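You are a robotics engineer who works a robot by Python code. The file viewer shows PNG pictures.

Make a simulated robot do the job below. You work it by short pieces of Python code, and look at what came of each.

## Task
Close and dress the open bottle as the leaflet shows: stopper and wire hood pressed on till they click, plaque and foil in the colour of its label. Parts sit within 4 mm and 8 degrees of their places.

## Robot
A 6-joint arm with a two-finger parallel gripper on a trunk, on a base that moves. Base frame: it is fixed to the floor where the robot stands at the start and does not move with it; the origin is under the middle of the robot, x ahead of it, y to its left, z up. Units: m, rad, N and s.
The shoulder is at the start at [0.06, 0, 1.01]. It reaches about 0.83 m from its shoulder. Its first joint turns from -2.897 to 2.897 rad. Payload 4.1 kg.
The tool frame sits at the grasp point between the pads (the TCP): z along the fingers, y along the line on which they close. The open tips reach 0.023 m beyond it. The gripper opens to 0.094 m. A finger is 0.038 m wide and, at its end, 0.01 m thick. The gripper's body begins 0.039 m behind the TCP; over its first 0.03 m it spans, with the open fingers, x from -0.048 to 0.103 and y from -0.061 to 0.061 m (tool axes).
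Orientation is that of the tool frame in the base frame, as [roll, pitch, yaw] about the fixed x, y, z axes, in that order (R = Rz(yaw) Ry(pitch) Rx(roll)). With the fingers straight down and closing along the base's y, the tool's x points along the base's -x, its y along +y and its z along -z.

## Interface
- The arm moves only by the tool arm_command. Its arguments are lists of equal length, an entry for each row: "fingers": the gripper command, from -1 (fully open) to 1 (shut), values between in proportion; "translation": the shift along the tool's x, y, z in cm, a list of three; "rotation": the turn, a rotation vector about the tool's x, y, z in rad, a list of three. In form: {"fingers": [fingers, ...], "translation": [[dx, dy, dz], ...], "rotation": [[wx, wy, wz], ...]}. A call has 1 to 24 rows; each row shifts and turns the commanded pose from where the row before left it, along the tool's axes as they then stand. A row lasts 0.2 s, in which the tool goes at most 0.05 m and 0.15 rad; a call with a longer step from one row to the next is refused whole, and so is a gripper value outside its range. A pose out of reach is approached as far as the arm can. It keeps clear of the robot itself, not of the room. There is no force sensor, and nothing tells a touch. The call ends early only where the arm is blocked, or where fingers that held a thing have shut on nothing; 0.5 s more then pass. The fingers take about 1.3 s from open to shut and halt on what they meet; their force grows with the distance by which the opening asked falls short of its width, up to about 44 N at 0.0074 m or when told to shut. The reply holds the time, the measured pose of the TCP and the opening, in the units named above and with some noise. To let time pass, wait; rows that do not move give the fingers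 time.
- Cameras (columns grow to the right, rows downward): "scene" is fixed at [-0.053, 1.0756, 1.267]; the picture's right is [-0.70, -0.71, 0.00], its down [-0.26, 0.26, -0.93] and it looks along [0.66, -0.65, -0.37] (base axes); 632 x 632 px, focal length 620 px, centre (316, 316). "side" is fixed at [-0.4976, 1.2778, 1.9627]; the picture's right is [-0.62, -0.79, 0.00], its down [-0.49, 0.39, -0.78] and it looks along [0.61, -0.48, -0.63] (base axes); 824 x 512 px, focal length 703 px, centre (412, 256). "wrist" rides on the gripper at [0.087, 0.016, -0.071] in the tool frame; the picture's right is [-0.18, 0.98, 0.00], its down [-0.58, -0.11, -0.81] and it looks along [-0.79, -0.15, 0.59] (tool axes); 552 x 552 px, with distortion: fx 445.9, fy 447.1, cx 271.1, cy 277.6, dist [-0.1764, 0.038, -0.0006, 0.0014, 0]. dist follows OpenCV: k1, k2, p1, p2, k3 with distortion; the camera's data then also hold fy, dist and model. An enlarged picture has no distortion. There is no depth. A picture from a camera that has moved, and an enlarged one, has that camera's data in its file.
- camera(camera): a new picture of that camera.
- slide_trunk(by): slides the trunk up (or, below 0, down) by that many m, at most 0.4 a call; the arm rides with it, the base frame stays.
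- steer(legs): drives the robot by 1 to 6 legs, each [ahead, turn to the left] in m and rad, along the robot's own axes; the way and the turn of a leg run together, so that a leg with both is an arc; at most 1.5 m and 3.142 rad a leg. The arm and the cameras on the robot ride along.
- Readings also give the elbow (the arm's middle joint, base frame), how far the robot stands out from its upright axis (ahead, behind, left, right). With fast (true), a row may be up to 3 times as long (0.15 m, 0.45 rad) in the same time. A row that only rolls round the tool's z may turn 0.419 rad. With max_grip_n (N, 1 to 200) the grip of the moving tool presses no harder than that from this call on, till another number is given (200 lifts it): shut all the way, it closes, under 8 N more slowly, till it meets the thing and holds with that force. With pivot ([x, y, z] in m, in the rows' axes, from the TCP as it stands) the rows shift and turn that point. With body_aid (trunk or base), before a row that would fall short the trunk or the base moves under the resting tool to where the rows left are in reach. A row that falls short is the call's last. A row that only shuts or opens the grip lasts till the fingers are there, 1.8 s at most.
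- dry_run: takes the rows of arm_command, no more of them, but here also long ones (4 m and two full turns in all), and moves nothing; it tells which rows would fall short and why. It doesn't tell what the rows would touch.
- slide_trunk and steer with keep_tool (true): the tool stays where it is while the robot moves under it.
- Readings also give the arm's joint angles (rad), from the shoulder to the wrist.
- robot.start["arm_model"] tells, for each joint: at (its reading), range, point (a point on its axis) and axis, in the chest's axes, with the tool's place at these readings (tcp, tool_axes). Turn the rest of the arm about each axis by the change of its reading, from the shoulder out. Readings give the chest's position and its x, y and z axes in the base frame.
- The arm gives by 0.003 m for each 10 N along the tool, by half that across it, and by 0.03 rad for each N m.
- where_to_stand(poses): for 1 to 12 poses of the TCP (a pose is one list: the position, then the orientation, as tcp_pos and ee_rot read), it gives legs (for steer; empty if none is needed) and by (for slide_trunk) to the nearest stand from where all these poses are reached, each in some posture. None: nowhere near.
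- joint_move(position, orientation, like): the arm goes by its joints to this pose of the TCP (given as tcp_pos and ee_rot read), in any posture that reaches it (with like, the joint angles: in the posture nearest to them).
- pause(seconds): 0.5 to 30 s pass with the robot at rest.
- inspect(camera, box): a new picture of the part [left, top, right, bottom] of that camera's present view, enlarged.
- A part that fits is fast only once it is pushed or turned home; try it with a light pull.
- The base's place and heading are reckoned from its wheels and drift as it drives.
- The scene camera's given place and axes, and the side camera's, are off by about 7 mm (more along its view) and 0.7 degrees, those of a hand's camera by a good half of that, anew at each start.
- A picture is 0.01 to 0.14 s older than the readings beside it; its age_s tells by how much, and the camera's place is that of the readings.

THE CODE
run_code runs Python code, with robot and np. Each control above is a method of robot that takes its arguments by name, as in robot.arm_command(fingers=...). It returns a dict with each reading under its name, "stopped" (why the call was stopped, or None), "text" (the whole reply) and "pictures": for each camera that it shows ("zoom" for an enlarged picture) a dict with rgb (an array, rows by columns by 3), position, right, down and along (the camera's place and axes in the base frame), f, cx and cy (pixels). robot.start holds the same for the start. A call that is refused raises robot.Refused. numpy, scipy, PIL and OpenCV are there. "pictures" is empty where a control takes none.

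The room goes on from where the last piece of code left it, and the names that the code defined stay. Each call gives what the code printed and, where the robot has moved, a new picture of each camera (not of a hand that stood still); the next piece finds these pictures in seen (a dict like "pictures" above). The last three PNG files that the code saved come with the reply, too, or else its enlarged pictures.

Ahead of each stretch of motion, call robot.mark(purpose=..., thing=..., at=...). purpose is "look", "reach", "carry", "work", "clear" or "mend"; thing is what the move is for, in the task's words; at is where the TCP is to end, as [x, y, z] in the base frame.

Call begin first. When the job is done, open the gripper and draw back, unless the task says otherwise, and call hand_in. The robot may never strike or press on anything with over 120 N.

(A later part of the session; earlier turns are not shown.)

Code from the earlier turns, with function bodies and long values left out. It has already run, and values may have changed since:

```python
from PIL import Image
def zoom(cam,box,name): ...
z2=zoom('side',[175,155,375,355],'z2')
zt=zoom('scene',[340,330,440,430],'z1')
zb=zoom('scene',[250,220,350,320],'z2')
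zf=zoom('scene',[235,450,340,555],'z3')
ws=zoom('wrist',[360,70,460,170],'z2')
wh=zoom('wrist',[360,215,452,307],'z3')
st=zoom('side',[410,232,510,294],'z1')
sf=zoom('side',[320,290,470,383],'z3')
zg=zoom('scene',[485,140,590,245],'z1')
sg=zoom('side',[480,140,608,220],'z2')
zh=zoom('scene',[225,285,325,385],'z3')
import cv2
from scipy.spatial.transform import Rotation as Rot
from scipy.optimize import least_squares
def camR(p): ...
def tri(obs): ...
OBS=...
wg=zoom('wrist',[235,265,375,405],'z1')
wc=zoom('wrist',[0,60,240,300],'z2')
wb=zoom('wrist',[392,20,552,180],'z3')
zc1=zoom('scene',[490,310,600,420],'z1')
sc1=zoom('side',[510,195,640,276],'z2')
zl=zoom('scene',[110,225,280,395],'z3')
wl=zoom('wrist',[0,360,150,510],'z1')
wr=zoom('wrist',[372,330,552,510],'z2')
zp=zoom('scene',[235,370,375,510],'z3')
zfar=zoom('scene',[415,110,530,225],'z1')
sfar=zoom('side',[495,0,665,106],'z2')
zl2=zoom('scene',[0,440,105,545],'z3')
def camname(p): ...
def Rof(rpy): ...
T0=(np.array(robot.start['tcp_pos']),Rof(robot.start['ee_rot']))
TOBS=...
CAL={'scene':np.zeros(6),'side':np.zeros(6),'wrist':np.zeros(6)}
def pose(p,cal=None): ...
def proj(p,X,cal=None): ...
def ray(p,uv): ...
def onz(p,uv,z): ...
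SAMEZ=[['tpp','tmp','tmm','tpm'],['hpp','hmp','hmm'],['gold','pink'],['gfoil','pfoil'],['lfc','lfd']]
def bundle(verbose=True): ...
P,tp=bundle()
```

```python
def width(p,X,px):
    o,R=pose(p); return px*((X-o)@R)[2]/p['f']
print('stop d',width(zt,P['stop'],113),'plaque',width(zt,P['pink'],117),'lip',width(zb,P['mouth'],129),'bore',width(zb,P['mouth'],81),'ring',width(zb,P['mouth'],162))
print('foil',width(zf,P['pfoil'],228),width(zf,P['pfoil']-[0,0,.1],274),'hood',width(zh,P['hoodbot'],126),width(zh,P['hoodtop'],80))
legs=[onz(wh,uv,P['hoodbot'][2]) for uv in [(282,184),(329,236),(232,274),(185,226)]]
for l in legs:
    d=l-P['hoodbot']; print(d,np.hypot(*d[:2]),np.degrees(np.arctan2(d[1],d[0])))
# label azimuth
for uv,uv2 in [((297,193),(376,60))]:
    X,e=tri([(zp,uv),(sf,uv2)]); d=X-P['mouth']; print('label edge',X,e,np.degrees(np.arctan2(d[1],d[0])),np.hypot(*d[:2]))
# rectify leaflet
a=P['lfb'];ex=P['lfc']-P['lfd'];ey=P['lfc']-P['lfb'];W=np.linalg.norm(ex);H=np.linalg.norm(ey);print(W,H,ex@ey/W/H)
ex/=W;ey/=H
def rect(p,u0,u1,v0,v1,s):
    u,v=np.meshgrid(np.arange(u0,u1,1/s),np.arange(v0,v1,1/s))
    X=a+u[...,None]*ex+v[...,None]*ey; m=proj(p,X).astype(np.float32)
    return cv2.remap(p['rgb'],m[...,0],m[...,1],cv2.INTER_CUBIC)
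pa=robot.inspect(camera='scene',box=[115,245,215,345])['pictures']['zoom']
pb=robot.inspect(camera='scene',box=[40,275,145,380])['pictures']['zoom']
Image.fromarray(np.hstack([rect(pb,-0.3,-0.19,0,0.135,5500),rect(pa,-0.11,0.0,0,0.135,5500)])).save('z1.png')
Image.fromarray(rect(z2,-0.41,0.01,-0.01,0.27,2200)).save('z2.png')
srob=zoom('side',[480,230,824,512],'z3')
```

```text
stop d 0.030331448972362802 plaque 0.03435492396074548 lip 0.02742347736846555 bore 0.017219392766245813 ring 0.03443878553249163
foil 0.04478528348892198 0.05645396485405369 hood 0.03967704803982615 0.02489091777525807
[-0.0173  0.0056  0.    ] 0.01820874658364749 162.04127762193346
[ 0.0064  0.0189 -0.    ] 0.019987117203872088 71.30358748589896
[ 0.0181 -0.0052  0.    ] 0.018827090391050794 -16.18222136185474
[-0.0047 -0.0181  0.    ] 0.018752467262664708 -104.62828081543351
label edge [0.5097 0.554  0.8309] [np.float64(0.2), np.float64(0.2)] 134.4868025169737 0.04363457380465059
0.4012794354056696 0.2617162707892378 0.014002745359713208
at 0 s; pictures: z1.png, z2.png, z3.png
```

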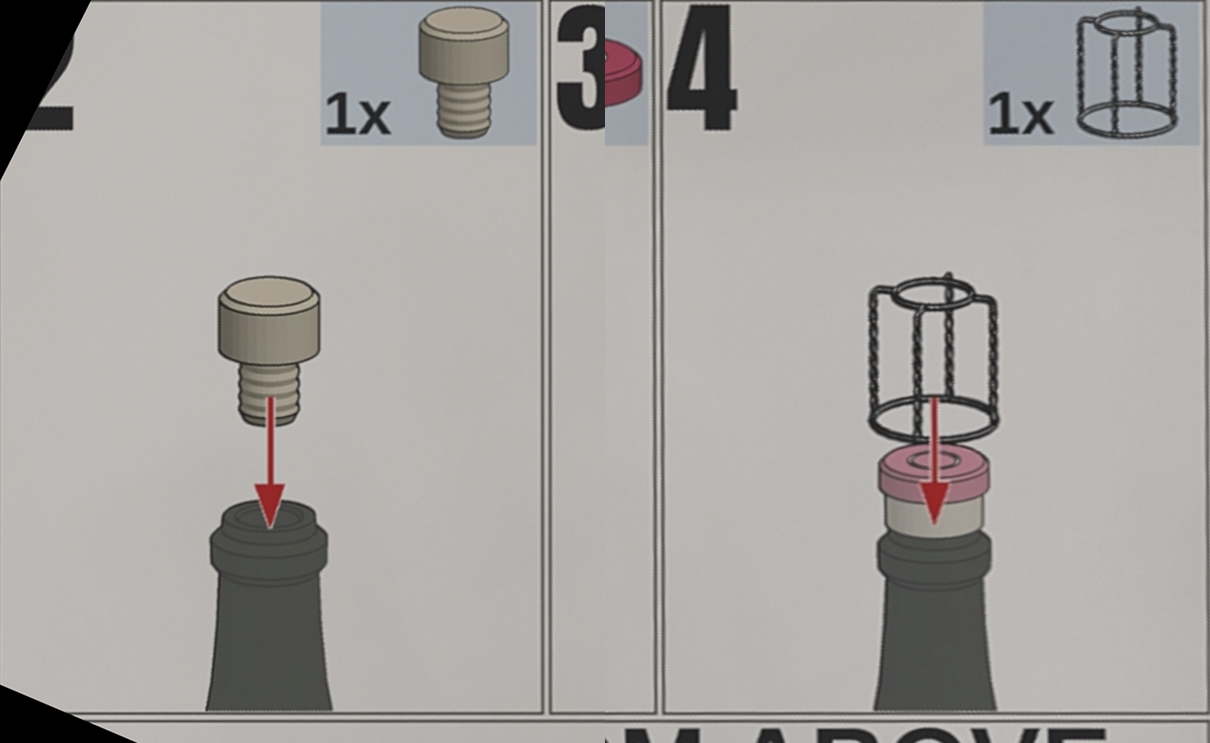

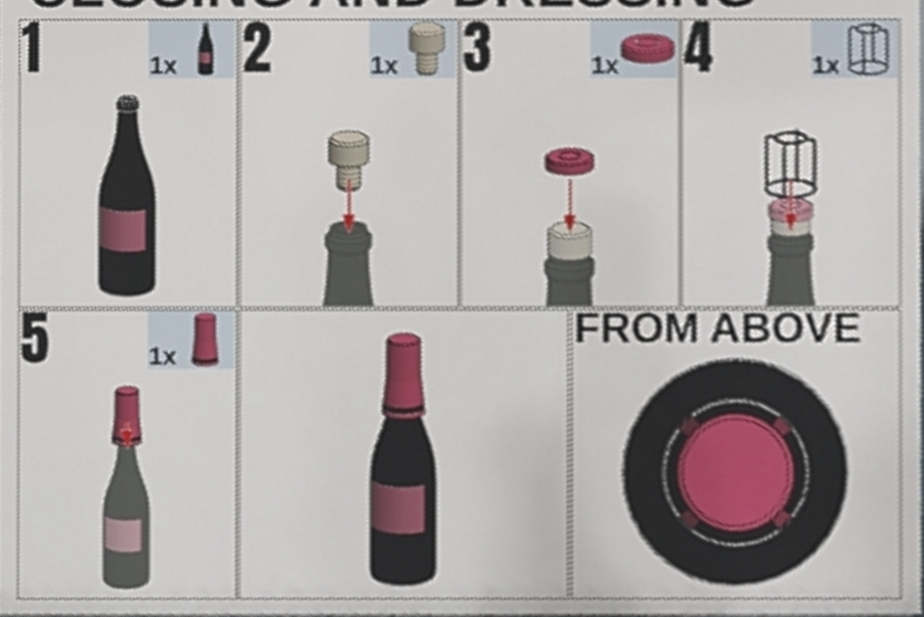

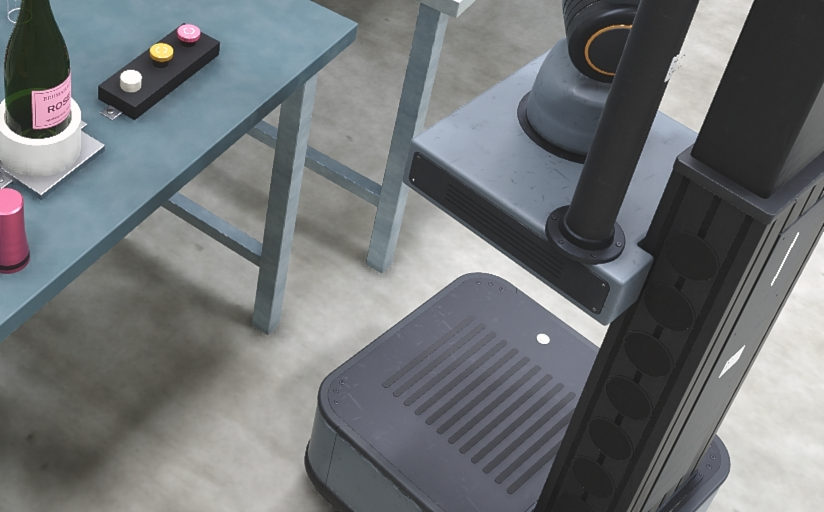

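```python
for z in (0.70,0.75,0.80,0.85): print(z,onz(srob,(578,118),z),onz(srob,(413,143),z),onz(srob,(614,287),z))
for z in (0.2,0.25,0.3): print(z,onz(srob,(478,268),z),onz(srob,(305,392),z),onz(srob,(740,455),z))
print('leg',onz(srob,(268,333),0),onz(srob,(381,271),0))
S=robot.start['pictures']['side']
print('table',[onz(S,uv,0.7435) for uv in [(566,243),(264,502),(100,347),(407,167)]])
def ori(deg): return [np.pi,0,np.pi+np.radians(deg)]
poses=[[.55,.349,.795]+ori(0),[.5724,.2175,.80]+ori(0),[.8084,.358,.775]+ori(-17),[.8084,.358,.9]+ori(-17),[.541,.522,1.07]+ori(10),[.541,.522,1.2]+ori(10),[.415,.667,.83]+ori(10),[.415,.667,1.2]+ori(10)]
print(robot.where_to_stand(poses=poses)['text'])
AM=robot.start['arm_model']
def fk(q):
    R=np.eye(3);t=np.zeros(3);pts=[]
    for i in range(7):
        a=np.array(AM['axis'][i]);p=np.array(AM['point'][i]); pts.append(R@p+t)
        Ri=Rot.from_rotvec(a*(q[i]-AM['at'][i])).as_matrix()
        t=t+R@(p-Ri@p);R=R@Ri
    return R@np.array(AM['tcp'])+t,R@np.array(AM['tool_axes']).T,pts
def ik(pos,R,stand,q0=None,zc=1.0096):
    Rz=Rof([0,0,stand[2]]);pl=Rz.T@(np.array(pos)-[stand[0],stand[1],zc]);Rl=Rz.T@R
    def f(q):
        p,Rq,_=fk(q);return np.r_[p-pl,0.3*Rot.from_matrix(Rq@Rl.T).as_rotvec(),q[2]]
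    if q0 is None:
        q0=np.array(AM['at']);q0[0]=-np.arctan2(pl[1],pl[0]-.06)
    s=least_squares(f,q0);return s.x,np.linalg.norm(s.fun)
for stand in [(0.15,0.30,0.9),(0.17,0.30,1.2)]:
    print(stand)
    for p in poses: print(*ik(p[:3],Rof(p[3:]),stand))
```

```text
0.7 [ 0.1435 -0.174   0.7   ] [0.2597 0.059  0.7   ] [-0.0768  0.068   0.7   ]
0.75 [ 0.1182 -0.1166  0.75  ] [0.2298 0.1073 0.75  ] [-0.0934  0.1158  0.75  ]
0.8 [ 0.0929 -0.0591  0.8   ] [0.1999 0.1555 0.8   ] [-0.11    0.1637  0.8   ]
0.85 [ 0.0675 -0.0017  0.85  ] [0.17   0.2037 0.85  ] [-0.1266  0.2116  0.85  ]
0.2 [ 0.2685 -0.2567  0.2   ] [0.2763 0.1853 0.2   ] [-0.2329 -0.2654  0.2   ]
0.25 [ 0.2468 -0.2132  0.25  ] [0.2544 0.2163 0.25  ] [-0.2404 -0.2216  0.25  ]
0.3 [ 0.2251 -0.1697  0.3   ] [0.2325 0.2473 0.3   ] [-0.2479 -0.1778  0.3   ]
leg [0.5024 0.0182 0.    ] [ 0.4717 -0.2713  0.    ]
table [array([ 0.4677, -0.0416,  0.7435]), array([0.2771, 1.0312, 0.7435]), array([0.8848, 1.1352, 0.7435]), array([1.069 , 0.0597, 0.7435])]
legs: [[0.0, 0.927], [0.375, 0.0], [0.0, -0.927]]
by: 0.0
(0.15, 0.3, 0.9)
[ 0.8944  0.5231  0.      2.1818 -0.0002  0.4365  0.006 ] 8.378035842153043e-11
[ 1.2244  0.5903  0.      2.0184 -0.0001  0.5326 -0.3241] 1.743493653634925e-12
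[ 0.8823  1.2352  0.      0.8244 -0.0001  1.0817  0.3147] 4.0217200198653153e-13
[ 0.8823  1.0399 -0.      0.8144 -0.0001  1.2871  0.3146] 9.074619154081885e-09
[ 0.4403  0.0867 -0.      1.8007 -0.0001  1.254   0.2854] 3.0900768213859997e-12
[ 0.4403  0.0795 -0.      1.4232 -0.0001  1.6387  0.2853] 1.7474194024339928e-13
[-0.0526  0.4855  0.      2.0756 -0.0002  0.5804  0.7784] 1.5727177206151901e-13
[-0.0527  0.0734 -0.      1.4304 -0.0001  1.6376  0.7783] 1.6066944949884946e-13
(0.17, 0.3, 1.2)
[ 1.2193  0.5153  0.      2.1979 -0.0001  0.4281 -0.0189] 1.1656321091731622e-10
[ 1.5489  0.5879 -0.      2.0233 -0.      0.5302 -0.3486] 1.887262772849348e-12
[ 1.1967  1.2123  0.      0.8697 -0.      1.0593  0.3003] 5.4351627895132707e-14
[ 1.1967  1.0151  0.      0.8603 -0.      1.2659  0.3002] 2.799679757926679e-09
[ 0.756   0.062  -0.      1.8298 -0.0001  1.2496  0.2697] 4.6732621734502015e-12
[ 0.7559  0.0529  0.      1.4542 -0.0001  1.6342  0.2697] 1.2437658723722472e-13
[ 0.2515  0.4648  0.      2.1133 -0.0002  0.5634  0.7744] 3.248662918613061e-13
[ 0.2514  0.0405 -0.      1.4686 -0.0001  1.6323  0.7742] 1.092763847621033e-13
at 0 s; pictures: scene, wrist, side
```

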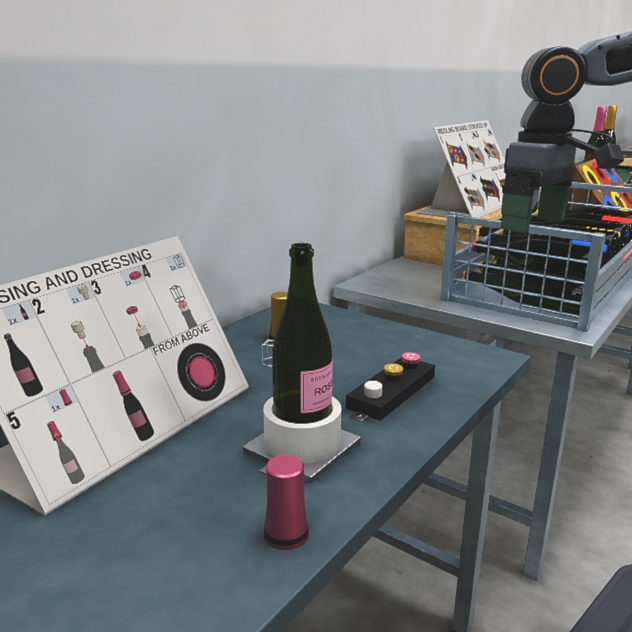

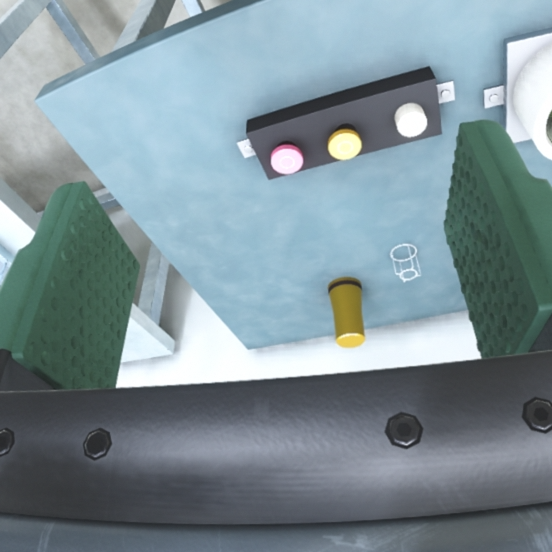

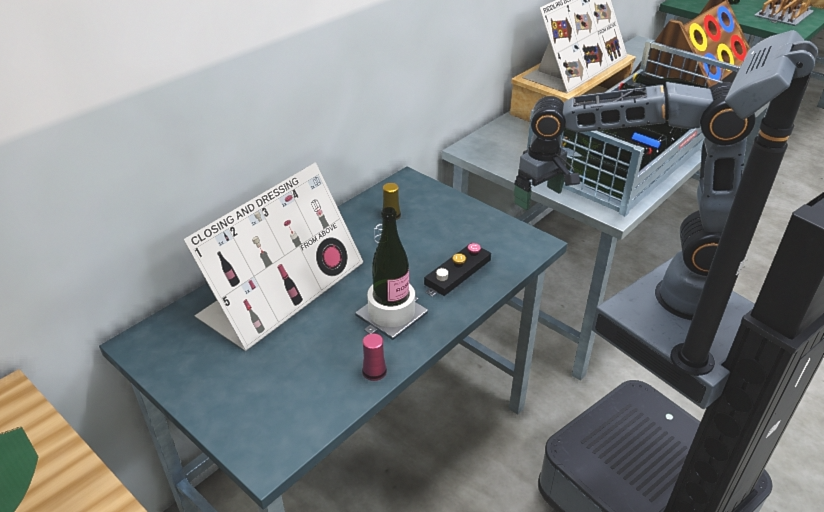

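```python
robot.mark(purpose='reach',thing='stopper',at=[0.446,0.571,1.097])
r=robot.steer(legs=[[0,np.radians(72)],[0.186,0],[0.13,-np.radians(60)]])
print(r['text'])
LAST=r
```

```text
time: 7.2
tcp_pos: [0.4469, 0.5679, 1.0974]
ee_rot: [3.141, -0.002, -2.942]
gripper_width: 0.0942
joint angles: [-0.688, 0.033, 0.0, 1.782, 0.0, 1.328, 0.688]
elbow: [0.2366, 0.3088, 1.3204]
trunk travel left (down, up): [-0.44, 0.15]
robot x, y, heading: [0.1467, 0.2582, 0.197]
stands out: [0.407, 0.264, 0.304, 0.268]
chest position: [0.1475, 0.26, 1.0092]
chest axes: [[0.98, 0.1991, 0.0001], [-0.1991, 0.98, -0.0001], [-0.0001, 0.0001, 1.0]]
at 7 s; pictures: scene, wrist, side
```

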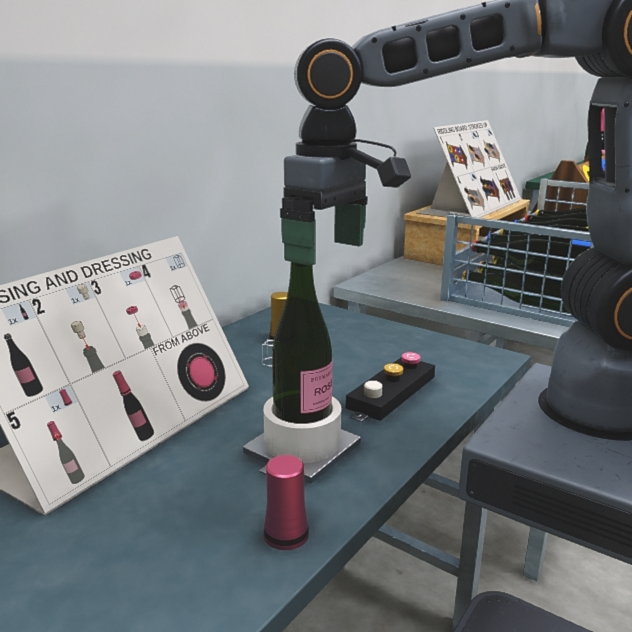

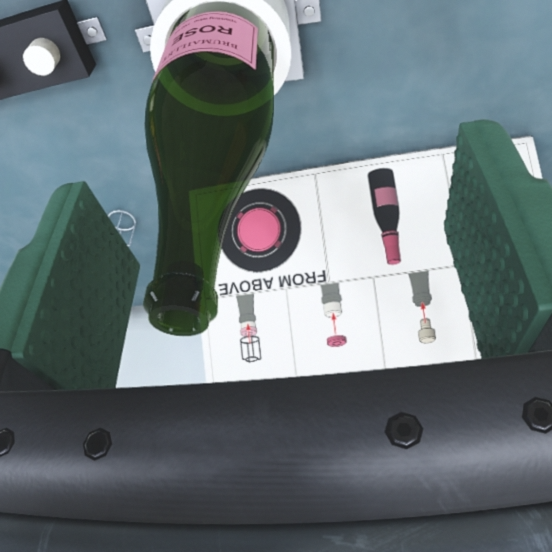

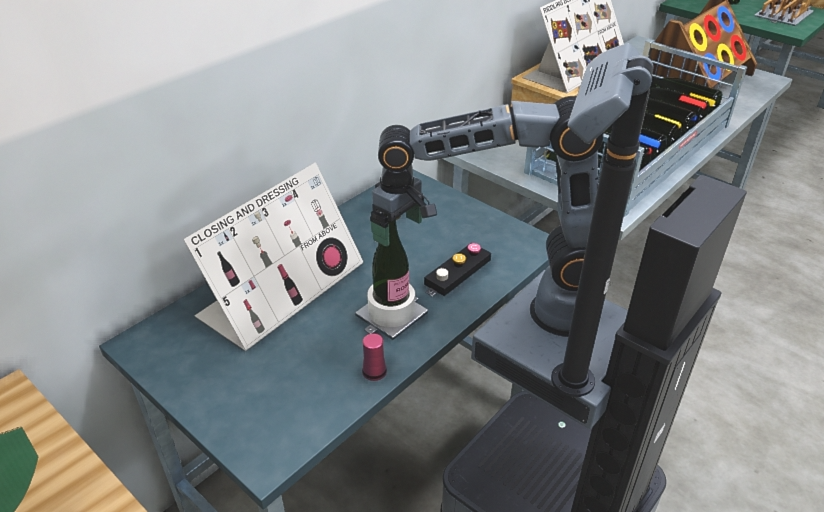

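```python
def zoomT(cam,box,name):
    r=robot.inspect(camera=cam,box=box)
    p=r['pictures']['zoom']
    if name: Image.fromarray(p['rgb']).save(name+'.png')
    return p,r
zg1,r=zoomT('scene',[262,155,377,270],'z1'); print(r['text'])
sg1,r=zoomT('side',[335,170,463,250],'z2'); print(r['text'])
wm1,r=zoomT('wrist',[130,250,230,350],'z3'); print(r['text'],wm1['position'],wm1['along'])
for i in range(5):
    r=robot.camera(camera='wrist'); print(r.get('tcp_pos'),r.get('ee_rot'),r.get('time'),r['pictures']['wrist']['position'],r['pictures']['wrist']['along'])
```

```text
5.50 times; it has an f, cx and cy of its own
6.40 times; it has an f, cx and cy of its own
5.34 times; it has an f, cx and cy of its own [0.3579 0.5646 1.1686] [ 0.8063  0.0129 -0.5913]
None None None [0.3579 0.5646 1.1686] [ 0.8063  0.0129 -0.5913]
None None None [0.3579 0.5646 1.1686] [ 0.8063  0.0129 -0.5913]
None None None [0.3579 0.5646 1.1686] [ 0.8063  0.0129 -0.5913]
None None None [0.3579 0.5646 1.1686] [ 0.8063  0.0129 -0.5913]
None None None [0.3579 0.5646 1.1686] [ 0.8063  0.0129 -0.5913]
at 7 s; pictures: z1.png, z2.png, z3.png
```

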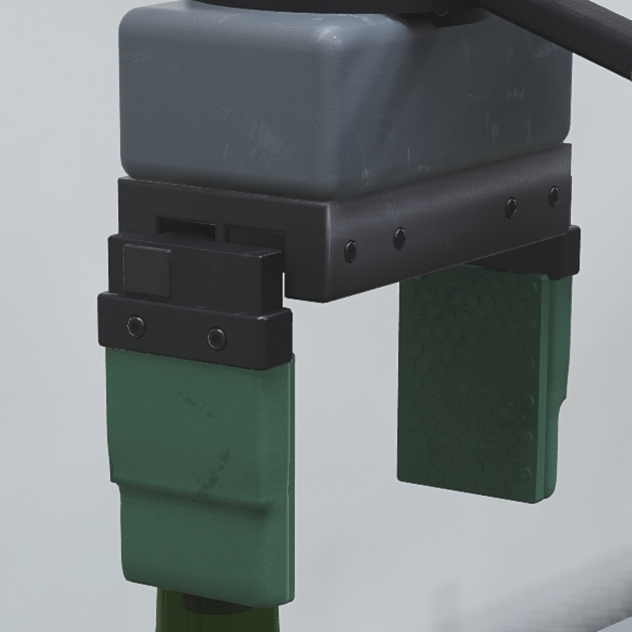

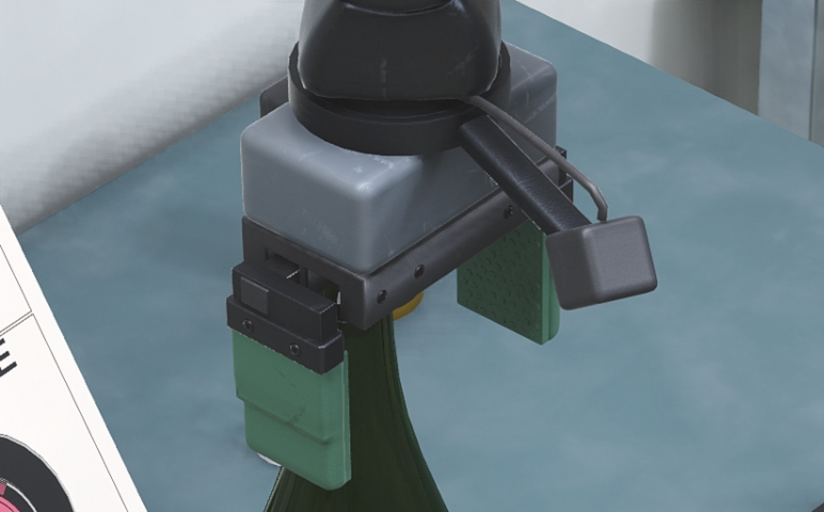

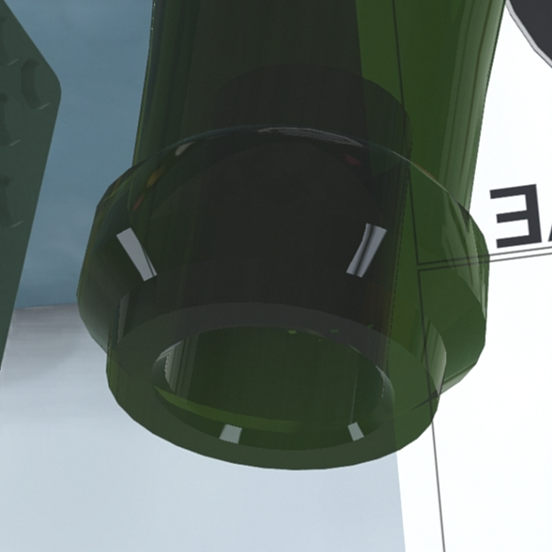

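```python
ws1=zoom('wrist',[10,0,160,150],'z1')
wl1=zoom('wrist',[190,165,400,375],'z2')
wp1=zoom('wrist',[230,0,340,110],'z3')
```

```text
at 7 s; pictures: z1.png, z2.png, z3.png
```

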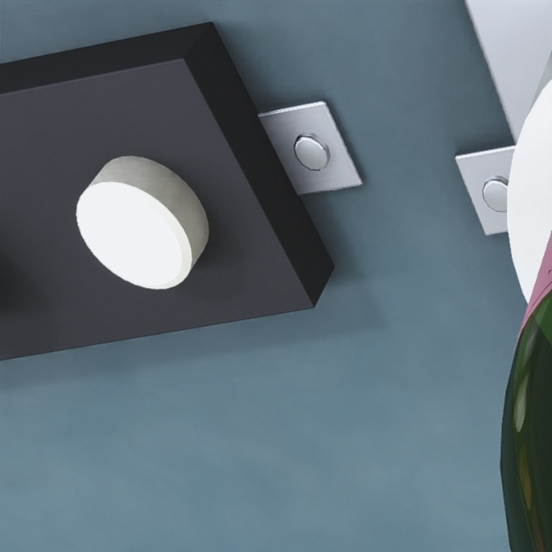

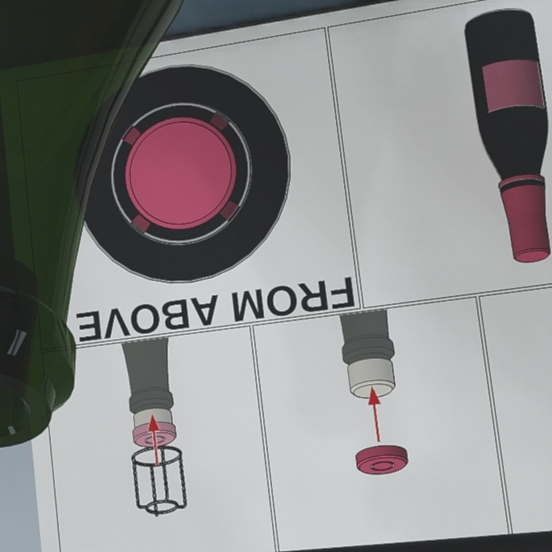

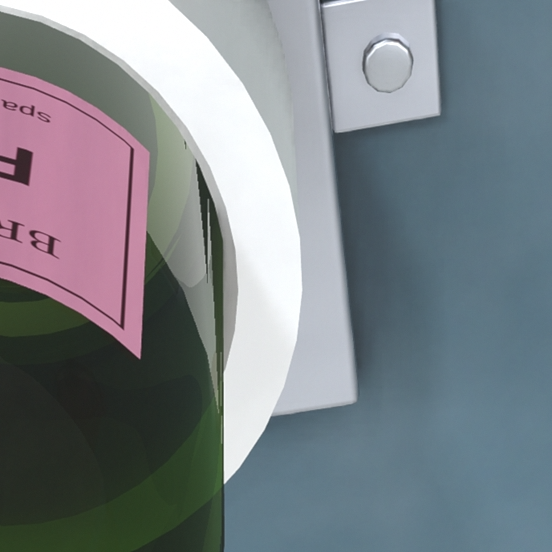

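```python
PRE=np.array(robot.start['pictures']['wrist']['position'])
CAL['D']=np.zeros(3)
def Dapply(o,R,cal):
    d=cal['D'];Rz=Rof([0,0,d[2]]);c=np.array([.15,.26,0])
    return Rz@(o-c)+c+[d[0],d[1],0],Rz@R
_pc={}
def pose(p,cal=None):
    cal=cal or CAL
    if '_n' not in p: p['_n']=camname(p);p['_R']=camR(p);p['_pre']=p['_n']!='wrist' or np.linalg.norm(p['position']-PRE)<1e-3
    c=cal[p['_n']];R=p['_R']
    o,R=np.array(p['position'])+R@c[:3], R@Rot.from_rotvec(c[3:]).as_matrix()
    if p['_pre']: o,R=Dapply(o,R,cal)
    return o,R
MOUNTS=[]
def addmount(r,p):
    Rt=Rof(r['ee_rot']);MOUNTS.append((Rt.T@(p['position']-np.array(r['tcp_pos'])),Rt.T@camR(p)))
addmount(robot.start,robot.start['pictures']['wrist']);addmount(LAST,wm1)
for m in MOUNTS: print(m[0],Rot.from_matrix(m[1]).as_rotvec())
def toolfrom(p):
    t=np.mean([m[0] for m in MOUNTS],0);Rm=Rot.from_matrix([m[1] for m in MOUNTS]).mean().as_matrix()
    Rt=camR(p)@Rm.T;return p['position']-Rt@t,Rt
T1=toolfrom(wm1)
TOBS+=[('s',+2,zg1,(350,251),T1),('s',+1,zg1,(400,238),T1),('s',-1,zg1,(512,208),T1),('s',-2,zg1,(554.5,196),T1),
('s',+2,sg1,(382,297),T1),('s',+1,sg1,(419,271),T1),('s',-1,sg1,(508,211),T1),
('f',-1,zg1,(135,326),T1),('f',+1,zg1,(217,339),T1),('f',-1,sg1,(248,326),T1),('f',+1,sg1,(295,349),T1)]
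OBS['mouth'].append((wm1,(273,389.5)))
OBS['tmp'].append((ws1,(183,59)));OBS['tpp'].append((ws1,(314,307)));OBS['bolt'].append((ws1,(310,153)))
OBS['stop']=[(zt,(210.5,348.5)),(st,(266.5,332)),(ws,(276,310)),(ws1,(134,234))]
OBS['hpp'].append((wp1,(356,402)))
OBS['lab']=[(zp,(297,193)),(sf,(376,60)),(wp1,(149,152))]
OBS['lab2']=[(zp,(296,7)),(zh,(478,547)),(wp1,(141,359))]
OBS['bolt2']=[(sf,(275,214)),(wp1,(388,66))]
OBS['lfc'].append((wl1,(17,81)))
OBS['lfe']=[(zl,(232,416)),(wl1,(251,325))]
SAMEZ=[['tpp','tmp','tmm','tpm'],['hpp','hmp','hmm'],['gold','pink'],['gfoil','pfoil'],['bolt','bolt2']]
def bundle(verbose=True,show=None):
    names=list(OBS)
    X0=np.concatenate([P[n] if n in P else tri(OBS[n])[0] for n in names])
    x0=np.concatenate([CAL['scene'],CAL['side'],CAL['wrist'],CAL['D'],tp,X0])
    def unpack(x):
        return {'scene':x[:6],'side':x[6:12],'wrist':x[12:18],'D':x[18:21]},x[21:28],dict(zip(names,x[28:].reshape(-1,3)))
    def tres(cal,tp):
        out=[]
        for kind,i,p,uv,T in TOBS:
            if T is T0: T=Dapply(T[0],T[1],cal)
            if kind=='s': q=np.array([tp[0],np.sign(i)*tp[abs(i)],tp[3]])
            else: q=np.array([i*tp[4],tp[5],tp[6]])
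            out.append(proj(p,T[0]+T[1]@q,cal)-uv)
        return out
    def res(x):
        cal,tp,P=unpack(x); r=[]
        for k,s in (('scene',1),('side',1),('wrist',.55)):
            r+=list(cal[k]/(s*np.array([.004,.004,.007,.007,.007,.007])))
        r+=list(cal['D']/[.02,.02,.03])
        for n in names:
            for p,uv in OBS[n]: r+=list((proj(p,P[n],cal)-uv)/(2 if p['_n']=='wrist' else 1.0))
        for e,ob in zip(tres(cal,tp),TOBS): r+=list(e/(6 if ob[2]['_n']=='wrist' else 1.5))
        for g in SAMEZ:
            zs=np.array([P[n][2] for n in g]); r+=list((zs-zs.mean())/0.0002)
        r+=list((P['hoodtop']-P['hoodbot'])[:2]/0.0003)
        r.append((P['hoodbot'][2]-0.0015-P['tabc'][2])/0.001)
        return np.array(r)
    s=least_squares(res,x0,x_scale=0.01,loss='soft_l1',max_nfev=40)
    cal,tp_,P_=unpack(s.x); CAL.update(cal)
    C=np.linalg.inv(s.jac.T@s.jac); sd=np.sqrt(np.diag(C))
    if verbose:
        print('cost',s.cost,'n',len(s.fun)); 
        for i,k in enumerate(cal): print(k,cal[k],sd[6*i:6*i+len(cal[k])])
        print('tp',tp_); print(np.round(tres(cal,tp_),1).tolist())
        for i,n in enumerate(names):
            if show is None or n in show: print(n,P_[n],sd[28+3*i:31+3*i],[np.round(proj(p,P_[n])-uv,1).tolist() for p,uv in OBS[n]])
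    return P_,tp_
P,tp=bundle()
```

```text
[ 0.0869  0.0162 -0.0716] [-0.6778 -0.8154  1.6095]
[ 0.088   0.0145 -0.071 ] [-0.6803 -0.8174  1.6103]
cost 22.900273552363515 n 245
scene [ 0.0029 -0.0046 -0.0029  0.0093 -0.0051 -0.0047] [0.002  0.0029 0.0036 0.0014 0.0021 0.0013]
side [-0.0007 -0.0025 -0.0019 -0.0002  0.0016  0.0029] [0.0029 0.0031 0.0063 0.0018 0.0018 0.0017]
wrist [-0.0004 -0.0015  0.005   0.0002 -0.0033  0.0008] [0.0003 0.0024 0.0018 0.0019 0.0023 0.0018]
D [-0.0047  0.0013  0.0044] [0.001  0.0015 0.002 ]
tp [ 0.026   0.0216  0.0394 -0.0505  0.0101  0.0624 -0.035 ]
[[0.0, 0.1], [0.4, -0.3], [0.4, 0.2], [0.3, -0.4], [-0.6, -0.1], [-0.6, 0.9], [-0.3, -0.0], [-1.1, 0.3], [-0.6, -0.3], [-0.8, -1.7], [-1.6, -2.5], [0.4, 0.1], [-0.3, 0.5], [0.4, -2.0], [-0.5, 0.0], [0.4, -0.3], [-0.5, -0.6], [-0.9, -0.6], [-0.4, -0.2], [-0.3, -0.3], [0.2, 0.5], [0.2, 0.9], [-0.1, 0.1], [0.0, -0.6], [-0.2, -0.1], [0.4, 1.6]]
stop [0.5445 0.3524 0.7854] [0.0013 0.0013 0.0036] [[0.4, 0.7], [0.2, 0.0], [1.2, 1.2], [-0.6, 1.9]]
gold [0.5585 0.2825 0.7909] [0.0014 0.0015 0.0036] [[0.4, -0.0], [-0.3, -0.1], [0.3, 0.1]]
pink [0.5674 0.2205 0.7909] [0.0016 0.0017 0.0036] [[-0.2, 0.2], [0.2, -0.2], [-0.2, -0.5]]
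tpp [0.5735 0.3894 0.7684] [0.0013 0.0012 0.0036] [[-0.6, -0.3], [0.3, -0.6], [0.3, -1.5], [-0.4, -1.2]]
tmp [0.5055 0.3774 0.7685] [0.0012 0.0012 0.0036] [[-0.4, -0.1], [-0.4, 0.4], [-1.5, -0.2], [-0.6, -1.2]]
tmm [0.5391 0.1816 0.7684] [0.0016 0.0019 0.0036] [[0.0, -0.3], [-0.0, 0.2]]
tpm [0.6076 0.1933 0.7684] [0.0018 0.0019 0.0036] [[-0.0, 0.1], [-0.2, 0.1]]
bolt [0.5376 0.3954 0.7485] [0.0012 0.0012 0.0036] [[-0.1, 0.1], [0.4, 0.1], [0.5, 0.5], [-0.1, 0.6]]
hoodtop [0.803  0.362  0.7854] [0.0021 0.0017 0.0037] [[0.1, -0.1], [-0.1, 0.2], [0.1, 0.4]]
hoodbot [0.803  0.362  0.7442] [0.0021 0.0017 0.0038] [[0.1, 0.0], [-0.1, 0.2], [-0.4, 0.5]]
gfoil [0.8781 0.2691 0.8444] [0.0025 0.0021 0.0036] [[0.4, 0.2], [-0.6, -0.1], [-0.3, 0.1]]
mouth [0.5356 0.5243 1.0616] [0.0009 0.0005 0.0031] [[0.1, 0.9], [1.0, -1.3], [1.0, 0.6]]
pfoil [0.4084 0.6694 0.8444] [0.001  0.001  0.0036] [[0.3, -0.1], [-0.7, 0.1]]
tabc [ 0.4614 -0.0409  0.7425] [0.0021 0.003  0.0038] [[-0.0, -0.0], [-0.1, -0.3], [-0.1, -1.3]]
tab2 [ 0.4149 -0.2364  0.7218] [0.0026 0.004  0.0039] [[-0.3, -0.3], [0.4, 0.5]]
lfa [0.8896 0.499  1.0072] [0.0037 0.0024 0.0035] [[-0.3, -0.0], [0.9, 0.0]]
lfb [0.871  0.5048 0.9817] [0.0037 0.0024 0.0036] [[0.5, 0.0], [-2.0, -0.0]]
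lfc [0.7456 0.4748 0.7547] [0.0025 0.0016 0.004 ] [[-0.6, -0.2], [4.5, 0.3], [-0.2, -0.3]]
lfd [0.683  0.8546 0.7326] [0.0065 0.0024 0.0059] [[0.2, -0.1], [-3.1, 0.6]]
fara [ 1.0819 -0.5178  1.1348] [0.005  0.0059 0.0037] [[-0.1, -0.0], [0.1, 0.1]]
farb [ 1.0279 -0.6732  0.9945] [0.0053 0.0068 0.0039] [[0.3, 0.2], [-0.4, -0.2]]
farc [ 1.1218 -0.507   0.8726] [0.0054 0.0064 0.0042] [[-0.3, -0.1], [0.4, 0.2]]
hpp [0.5876 0.5985 0.7535] [0.0013 0.0009 0.0036] [[-0.9, -0.1], [0.1, -0.1], [-1.1, -1.7]]
hmp [0.4619 0.5763 0.7535] [0.001  0.0009 0.0036] [[-0.2, 0.2], [0.3, -0.2]]
hmm [0.4836 0.4509 0.7535] [0.0011 0.001  0.0036] [[-0.2, -0.4], [0.3, 0.2], [0.2, -0.4]]
lab [0.5044 0.5558 0.8295] [0.0009 0.0006 0.0035] [[0.7, 0.5], [-0.1, -0.7], [0.8, 0.6]]
lab2 [0.5043 0.5559 0.8944] [0.0008 0.0006 0.0033] [[0.4, 0.1], [0.1, 0.1], [0.6, 0.9]]
bolt2 [0.5227 0.6005 0.7485] [0.001  0.0008 0.0036] [[-0.1, 0.0], [-0.1, -0.1]]
lfe [0.7865 0.5869 0.8686] [0.0024 0.0013 0.0036] [[0.0, 0.0], [0.1, 0.2]]
at 7 s; pictures: none, as the robot has not moved
```

```python
for o in ([(zg1,(397,480)),(sg1,(457,302)),(wm1,(61,92))],[(zg1,(534,503)),(sg1,(541,344))]):
    X,e=tri(o);print(T1[1].T@(X-T1[0]),e)
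print(T1, LAST['tcp_pos'])
print(Rot.from_matrix(T1[1]).as_euler('xyz'))
```

```text
[-0.0196 -0.049   0.0209] [np.float64(0.1), np.float64(0.2), np.float64(0.1)]
[ 0.0178 -0.0483  0.0205] [np.float64(0.1), np.float64(0.1)]
(array([0.4466, 0.5669, 1.0972]), array([[-0.9803, -0.1977, -0.0008],
       [-0.1977,  0.9803,  0.0008],
       [ 0.0007,  0.0009, -1.    ]])) [0.4469, 0.5679, 1.0974]
[ 3.1407 -0.0007 -2.9426]
at 7 s; pictures: none, as the robot has not moved
```

```python
def Ryaw(deg): return Rof(ori(deg))
CMD={'p':T1[0].copy(),'R':T1[1].copy(),'f':-1.0}
def fw(w): return float(np.clip(1-2*w/0.094,-1,1))
def bez(C,n=400):
    C=np.array(C,float);t=np.linspace(0,1,n)[:,None,None];Q=np.repeat(C[None],n,0)
    while Q.shape[1]>1: Q=Q[:,:-1]*(1-t)+Q[:,1:]*t
    return Q[:,0]
def plan(path,R1=None,f1=None,vmax=0.04,acc=0.012,rwin=(0,1),fwin=(0,1),n=None):
    path=np.array(path,float);s=np.r_[0,np.cumsum(np.linalg.norm(np.diff(path,axis=0),axis=1))];L=s[-1]
    k=1
    while True:
        i=np.arange(k);v=np.minimum(np.minimum((i+.7)*acc,(k-i-.4)*acc),vmax)
        if (n is None and v.sum()>=L) or k==n: break
        k+=1
    u=np.cumsum(v)/v.sum()
    pts=np.stack([np.interp(u*L,s,path[:,j]) for j in range(3)],1)
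    R0=CMD['R'];R1=R0 if R1 is None else R1;w=Rot.from_matrix(R0.T@R1).as_rotvec()
    ur=np.clip((u-rwin[0])/(rwin[1]-rwin[0]),0,1);uf=np.clip((u-fwin[0])/(fwin[1]-fwin[0]),0,1)
    f1=CMD['f'] if f1 is None else f1
    return [(p,R0@Rot.from_rotvec(w*a).as_matrix(),CMD['f']+(f1-CMD['f'])*b) for p,a,b in zip(pts,ur,uf)]
def rows(wp):
    p,R=CMD['p'],CMD['R'];o={'fingers':[],'translation':[],'rotation':[]}
    for q,Rq,f in wp:
        o['translation'].append((100*R.T@(q-p)).tolist());o['rotation'].append(Rot.from_matrix(R.T@Rq).as_rotvec().tolist());o['fingers'].append(float(f));p,R=q,Rq
    return o
def state():
    p=robot.camera(camera='wrist')['pictures']['wrist'];return toolfrom(p),p
def run(wp,**kw):
    global LAST
    r=robot.arm_command(**rows(wp),**kw);LAST=r
    CMD.update(p=np.array(wp[-1][0]),R=wp[-1][1],f=wp[-1][2])
    T,p=state();addmount(r,p)
    print('rows',len(wp),'stopped',r['stopped'],'t',r['time'],'w',r['gripper_width'],'read',r['tcp_pos'],'chest',r['chest position'])
    print(' cmd',CMD['p'],'meas',T[0],'diff mm',np.round(1000*(T[0]-CMD['p']),1),'rot err',Rot.from_matrix(T[1]@CMD['R'].T).as_rotvec())
    return r
M0=(np.mean([m[0] for m in MOUNTS],0),Rot.from_matrix([m[1] for m in MOUNTS]).mean().as_matrix())
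def toolfrom(p):
    Rt=camR(p)@M0[1].T;return p['position']-Rt@M0[0],Rt
sx,sy=P['stop'][:2]
wp=plan(bez([CMD['p'],[.43,.40,1.09],[sx,sy,1.0],[sx,sy,.835]]),Ryaw(-38),fw(0.052),rwin=(0.1,0.95),fwin=(0,.7))
for p,R,f in wp: print(p,round(np.hypot(*(p-P['mouth'])[:2]),3),round(f,2))
print(robot.dry_run(**rows(wp))['text'])
robot.mark(purpose='reach',thing='stopper',at=[sx,sy,0.7935])
r=run(wp)
```

```text
[0.4459 0.5592 1.0968] 0.096 -0.98
[0.445  0.5403 1.0953] 0.092 -0.92
[0.446  0.5106 1.0908] 0.091 -0.82
[0.4516 0.4753 1.0812] 0.097 -0.71
[0.462  0.443  1.0663] 0.11 -0.59
[0.4762 0.4155 1.0459] 0.124 -0.47
[0.4921 0.3937 1.0206] 0.138 -0.36
[0.5079 0.3774 0.9912] 0.149 -0.24
[0.5218 0.366  0.9589] 0.159 -0.12
[0.5329 0.3586 0.9243] 0.166 -0.11
[0.5405 0.3544 0.8882] 0.17 -0.11
[0.5437 0.3528 0.8595] 0.172 -0.11
[0.5445 0.3524 0.8417] 0.172 -0.11
[0.5445 0.3524 0.835 ] 0.172 -0.11
every row is in reach
rows 14 stopped None t 10.5 w 0.0532 read [0.5455, 0.3541, 0.8363] chest [0.1475, 0.26, 1.0092]
 cmd [0.5445 0.3524 0.835 ] meas [0.5449 0.3536 0.8364] diff mm [0.4 1.2 1.4] rot err [ 0.0002  0.     -0.0038]
at 10 s; pictures: scene, wrist, side
```

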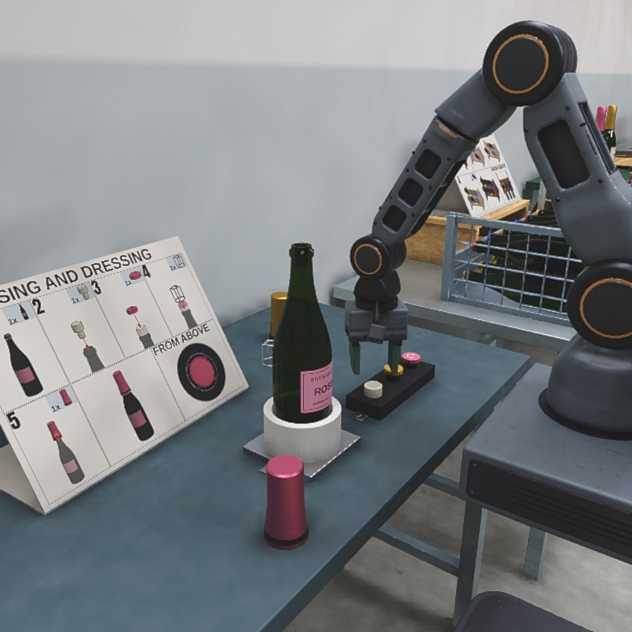

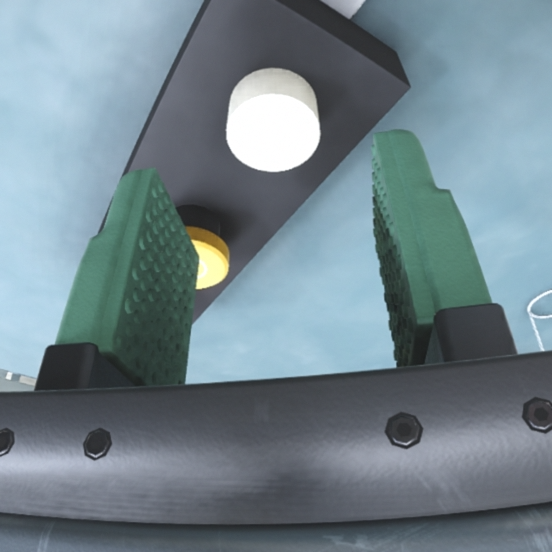

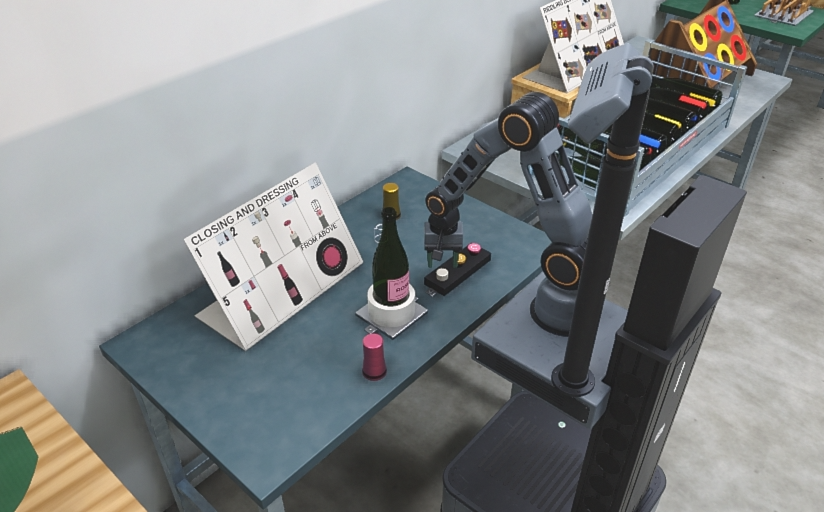

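```python
from PIL import ImageDraw
def circ(c,r,R=np.eye(3),n=72):
    a=np.linspace(0,2*np.pi,n+1);return np.array(c)+r*(np.cos(a)[:,None]*R[:,0]+np.sin(a)[:,None]*R[:,1])
def over(p,curves,name,pts=()):
    im=Image.fromarray(p['rgb']);d=ImageDraw.Draw(im)
    for c in curves:
        for u,v in proj(p,c): d.ellipse([u-.8,v-.8,u+.8,v+.8],fill=(255,0,0))
    for X in pts:
        u,v=proj(p,X);d.line([u-4,v,u+4,v],fill=(255,0,0));d.line([u,v-4,u,v+4],fill=(255,0,0))
    im.save(name+'.png')
def zoomat(cam,X,half,name=None):
    p=robot.camera(camera=cam)['pictures'][cam];u,v=proj(p,X);H,W=p['rgb'].shape[:2]
    hx=half*W/H
    u=np.clip(u,hx,W-hx);v=np.clip(v,half,H-half)
    z=robot.inspect(camera=cam,box=[int(u-hx),int(v-half),int(u+hx),int(v+half)])['pictures']['zoom']
    if name: Image.fromarray(z['rgb']).save(name+'.png')
    return z
ws2=zoom('wrist',[190,0,430,240],'z1')
T2=toolfrom(ws2)
over(ws2,[circ(P['stop']-[0,0,.001],.015),circ([sx,sy,.7684],.015)],'z1',[P['tpp']])
zs2=zoom('scene',[325,300,430,405],'z2')
ss2=zoom('side',[385,212,513,292],'z3')
tips=[T2[0]+T2[1]@np.array([a*.0187-.0009,b*(.0266+.001),.0207]) for a in(-1,1) for b in (-1,1)]
scr=[T2[0]+T2[1]@np.array([tp[0],y,tp[3]]) for y in (tp[2],tp[1],-tp[1],-tp[2])]
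print(proj(zs2,scr),proj(ss2,scr),proj(ws2,P['tpp']),proj(ws2,P['stop']))
over(zs2,[],'z2',tips);over(ss2,[],'z3',tips)
```

```text
[[172.0705 223.2799]
 [238.4192 220.8479]
 [398.6673 214.974 ]
 [464.2585 212.5697]] [[273.8263 229.4652]
 [319.6847 229.4462]
 [431.0872 229.4002]
 [476.9499 229.3812]] [488.5504 219.9683] [190.0547 336.8131]
at 10 s; pictures: z1.png, z2.png, z3.png
```

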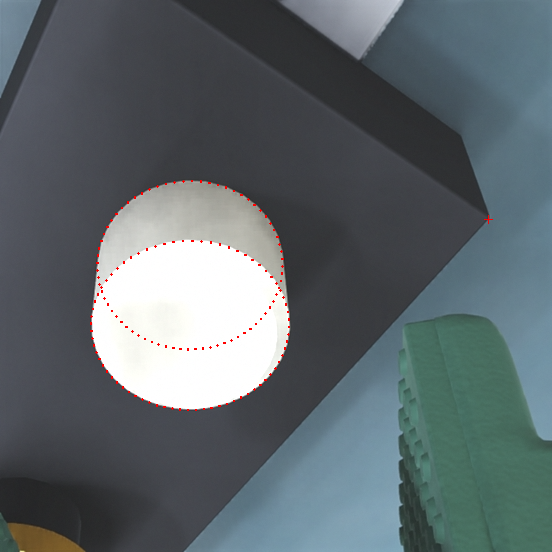

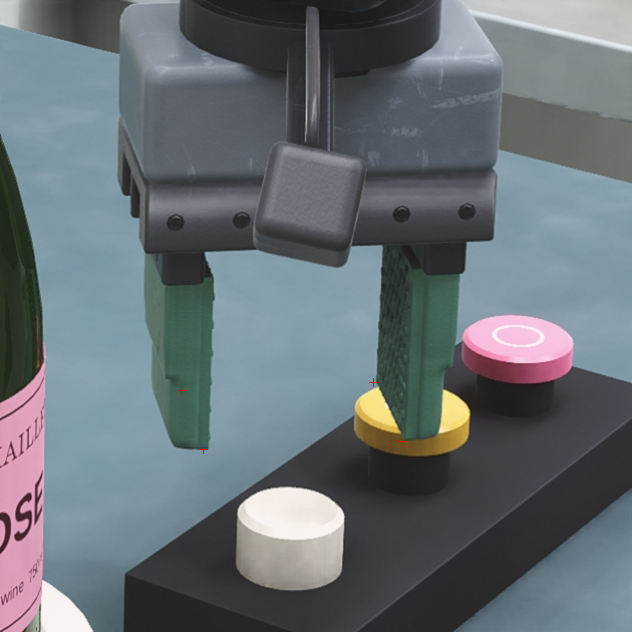

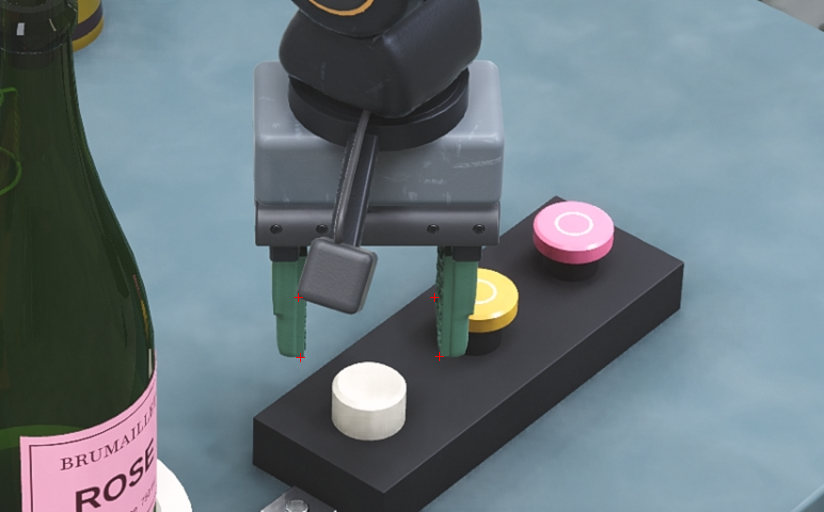

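```python
TOBS+=[('s',i,zs2,uv,T2) for i,uv in zip((2,1,-1,-2),[(175,222),(241,220),(402,214),(467,211.5)])]
TOBS+=[('s',i,ss2,uv,T2) for i,uv in zip((2,1,-1,-2),[(276,229),(322,229),(433,229),(479,229)])]
OBS['tpp'].append((ws2,(489,219)));OBS['stop'].append((ws2,(190.5,337)))
tp=np.r_[tp[:7],0,0]
def toolpt(kind,i,tp):
    if kind=='s': return np.array([tp[0],tp[8]+np.sign(i)*tp[abs(i)],tp[3]])
    return np.array([tp[7]+i*tp[4],tp[5],tp[6]])
def bundle(verbose=True,show=None):
    names=list(OBS)
    X0=np.concatenate([P[n] if n in P else tri(OBS[n])[0] for n in names])
    x0=np.concatenate([CAL['scene'],CAL['side'],CAL['wrist'],CAL['D'],tp,X0])
    def unpack(x):
        return {'scene':x[:6],'side':x[6:12],'wrist':x[12:18],'D':x[18:21]},x[21:30],dict(zip(names,x[30:].reshape(-1,3)))
    def tres(cal,tp):
        out=[]
        for kind,i,p,uv,T in TOBS:
            if T is T0: T=Dapply(T[0],T[1],cal)
            out.append(proj(p,T[0]+T[1]@toolpt(kind,i,tp),cal)-uv)
        return out
    def res(x):
        cal,tp,P=unpack(x); r=[]
        for k,s in (('scene',1),('side',1),('wrist',.55)):
            r+=list(cal[k]/(s*np.array([.004,.004,.007,.007,.007,.007])))
        r+=list(cal['D']/[.02,.02,.03]);r+=list(tp[7:9]/.0005)
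        for n in names:
            for p,uv in OBS[n]: r+=list((proj(p,P[n],cal)-uv)/(2 if p['_n']=='wrist' else 1.0))
        for e,ob in zip(tres(cal,tp),TOBS): r+=list(e/(6 if ob[2]['_n']=='wrist' else 1.0))
        for g in SAMEZ:
            zs=np.array([P[n][2] for n in g]); r+=list((zs-zs.mean())/0.0002)
        r+=list((P['hoodtop']-P['hoodbot'])[:2]/0.0003)
        r.append((P['hoodbot'][2]-0.0015-P['tabc'][2])/0.001)
        return np.array(r)
    s=least_squares(res,x0,x_scale=0.01,loss='soft_l1',max_nfev=30)
    cal,tp_,P_=unpack(s.x); CAL.update(cal)
    C=np.linalg.inv(s.jac.T@s.jac); sd=np.sqrt(np.diag(C))
    if verbose:
        print('cost',s.cost,'n',len(s.fun)); 
        for i,k in enumerate(cal): print(k,cal[k],sd[6*i:6*i+len(cal[k])])
        print('tp',tp_); print(np.round(tres(cal,tp_),1).tolist())
        for i,n in enumerate(names):
            if show is None or n in show: print(n,P_[n],sd[30+3*i:33+3*i],[np.round(proj(p,P_[n])-uv,1).tolist() for p,uv in OBS[n]])
    return P_,tp_
SH=['stop','pink','tpp','hoodtop','hoodbot','mouth','pfoil']
P,tp=bundle(show=SH)
print(T2[0],T2[1].T@(P['stop']-T2[0]))
for o in ([(zg1,(397,480)),(sg1,(457,302)),(wm1,(61,92))],[(zg1,(534,503)),(sg1,(541,344))]):
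    X,e=tri(o);print(T1[1].T@(X-T1[0]),e)
for m in MOUNTS: print(m[0],Rot.from_matrix(m[1]).as_rotvec())
```

```text
cost 28.133530322010582 n 267
scene [ 0.003  -0.0041 -0.0043  0.0091 -0.006  -0.0051] [0.0015 0.0027 0.0019 0.001  0.0015 0.001 ]
side [-0.     -0.0023 -0.0041 -0.0005  0.0008  0.0022] [0.0021 0.0026 0.0033 0.0011 0.0013 0.0013]
wrist [-0.0005 -0.0016  0.0055  0.0005 -0.002   0.0004] [0.0005 0.0023 0.0018 0.0013 0.0015 0.0014]
D [-0.0043  0.0005  0.0051] [0.0006 0.0008 0.0016]
tp [ 0.0256  0.0216  0.0394 -0.0501  0.0102  0.0626 -0.0347 -0.0002 -0.0002]
[[-0.2, 0.2], [0.2, -0.2], [0.3, 0.3], [0.3, -0.3], [-0.4, -0.3], [-0.3, 0.7], [0.1, -0.2], [-4.9, 0.3], [-2.7, -0.4], [-2.4, -1.7], [-2.9, -2.4], [0.4, -0.0], [-0.1, 0.4], [0.5, -1.9], [-0.5, 0.1], [0.3, -0.2], [-0.5, -0.4], [-0.6, -0.4], [-0.1, 0.0], [-0.3, -0.6], [0.3, 0.3], [0.5, 0.8], [-0.1, 0.1], [-0.0, -0.6], [-0.2, -0.0], [0.3, 1.8], [-0.3, 0.1], [0.0, -0.3], [-0.6, -0.0], [-0.0, 0.1], [-0.4, -0.1], [-0.6, -0.0], [-0.1, 0.1], [-0.3, 0.1]]
stop [0.5452 0.3523 0.7845] [0.0007 0.0006 0.0029] [[0.8, 0.5], [0.6, -0.1], [0.8, 1.0], [-1.0, 2.1], [2.5, -0.6]]
pink [0.5685 0.2204 0.79  ] [0.0008 0.0008 0.0029] [[-0.3, 0.2], [0.2, -0.2], [-0.2, -0.5]]
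tpp [0.5741 0.3895 0.7674] [0.0007 0.0006 0.0029] [[-0.3, -0.3], [0.5, -0.5], [-0.1, -1.9], [-0.4, -1.2], [1.8, 0.2]]
hoodtop [0.804  0.3625 0.7844] [0.0011 0.0011 0.003 ] [[0.1, -0.1], [-0.1, 0.2], [0.1, 0.4]]
hoodbot [0.804  0.3625 0.7432] [0.0011 0.0011 0.003 ] [[0.1, 0.0], [-0.1, 0.2], [-0.4, 0.5]]
mouth [0.5363 0.5243 1.061 ] [0.0006 0.0006 0.0029] [[0.2, 1.3], [1.1, -1.3], [1.1, 0.8]]
pfoil [0.4085 0.6696 0.8435] [0.0011 0.0011 0.003 ] [[0.3, -0.1], [-0.8, 0.1]]
[0.5449 0.3536 0.8364] [-0.0011 -0.0009  0.0519]
[-0.0201 -0.0491  0.0214] [np.float64(0.1), np.float64(0.2), np.float64(0.2)]
[ 0.0174 -0.0484  0.021 ] [np.float64(0.1), np.float64(0.1)]
[ 0.0869  0.0162 -0.0716] [-0.6778 -0.8154  1.6095]
[ 0.088   0.0145 -0.071 ] [-0.6803 -0.8174  1.6103]
[ 0.0875  0.0147 -0.0715] [-0.6786 -0.8154  1.6132]
at 10 s; pictures: none, as the robot has not moved
```

```python
def sync():
    T,p=state();CMD['p']=T[0].copy();CMD['R']=T[1].copy();return T
sync()
G=np.array([0.545,0.3525,0.793])
wp=plan([CMD['p'],G],Ryaw(-38),fw(0.044))
wp+=[(G,Ryaw(-38),fw(0.044)),(G,Ryaw(-38),1.0)]
r=run(wp)
a=zoomat('scene',G,50,'z1');b=zoomat('wrist',G-[0,0,.012],110,'z2')
```

```text
rows 6 stopped None t 12.6 w 0.0281 read [0.5464, 0.352, 0.7915] chest [0.1476, 0.26, 1.0092]
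 cmd [0.545  0.3525 0.793 ] meas [0.5458 0.354  0.7915] diff mm [ 0.8  1.5 -1.5] rot err [-0.0016 -0.0007  0.0057]
at 13 s; pictures: scene, wrist, side, z1.png, z2.png
```

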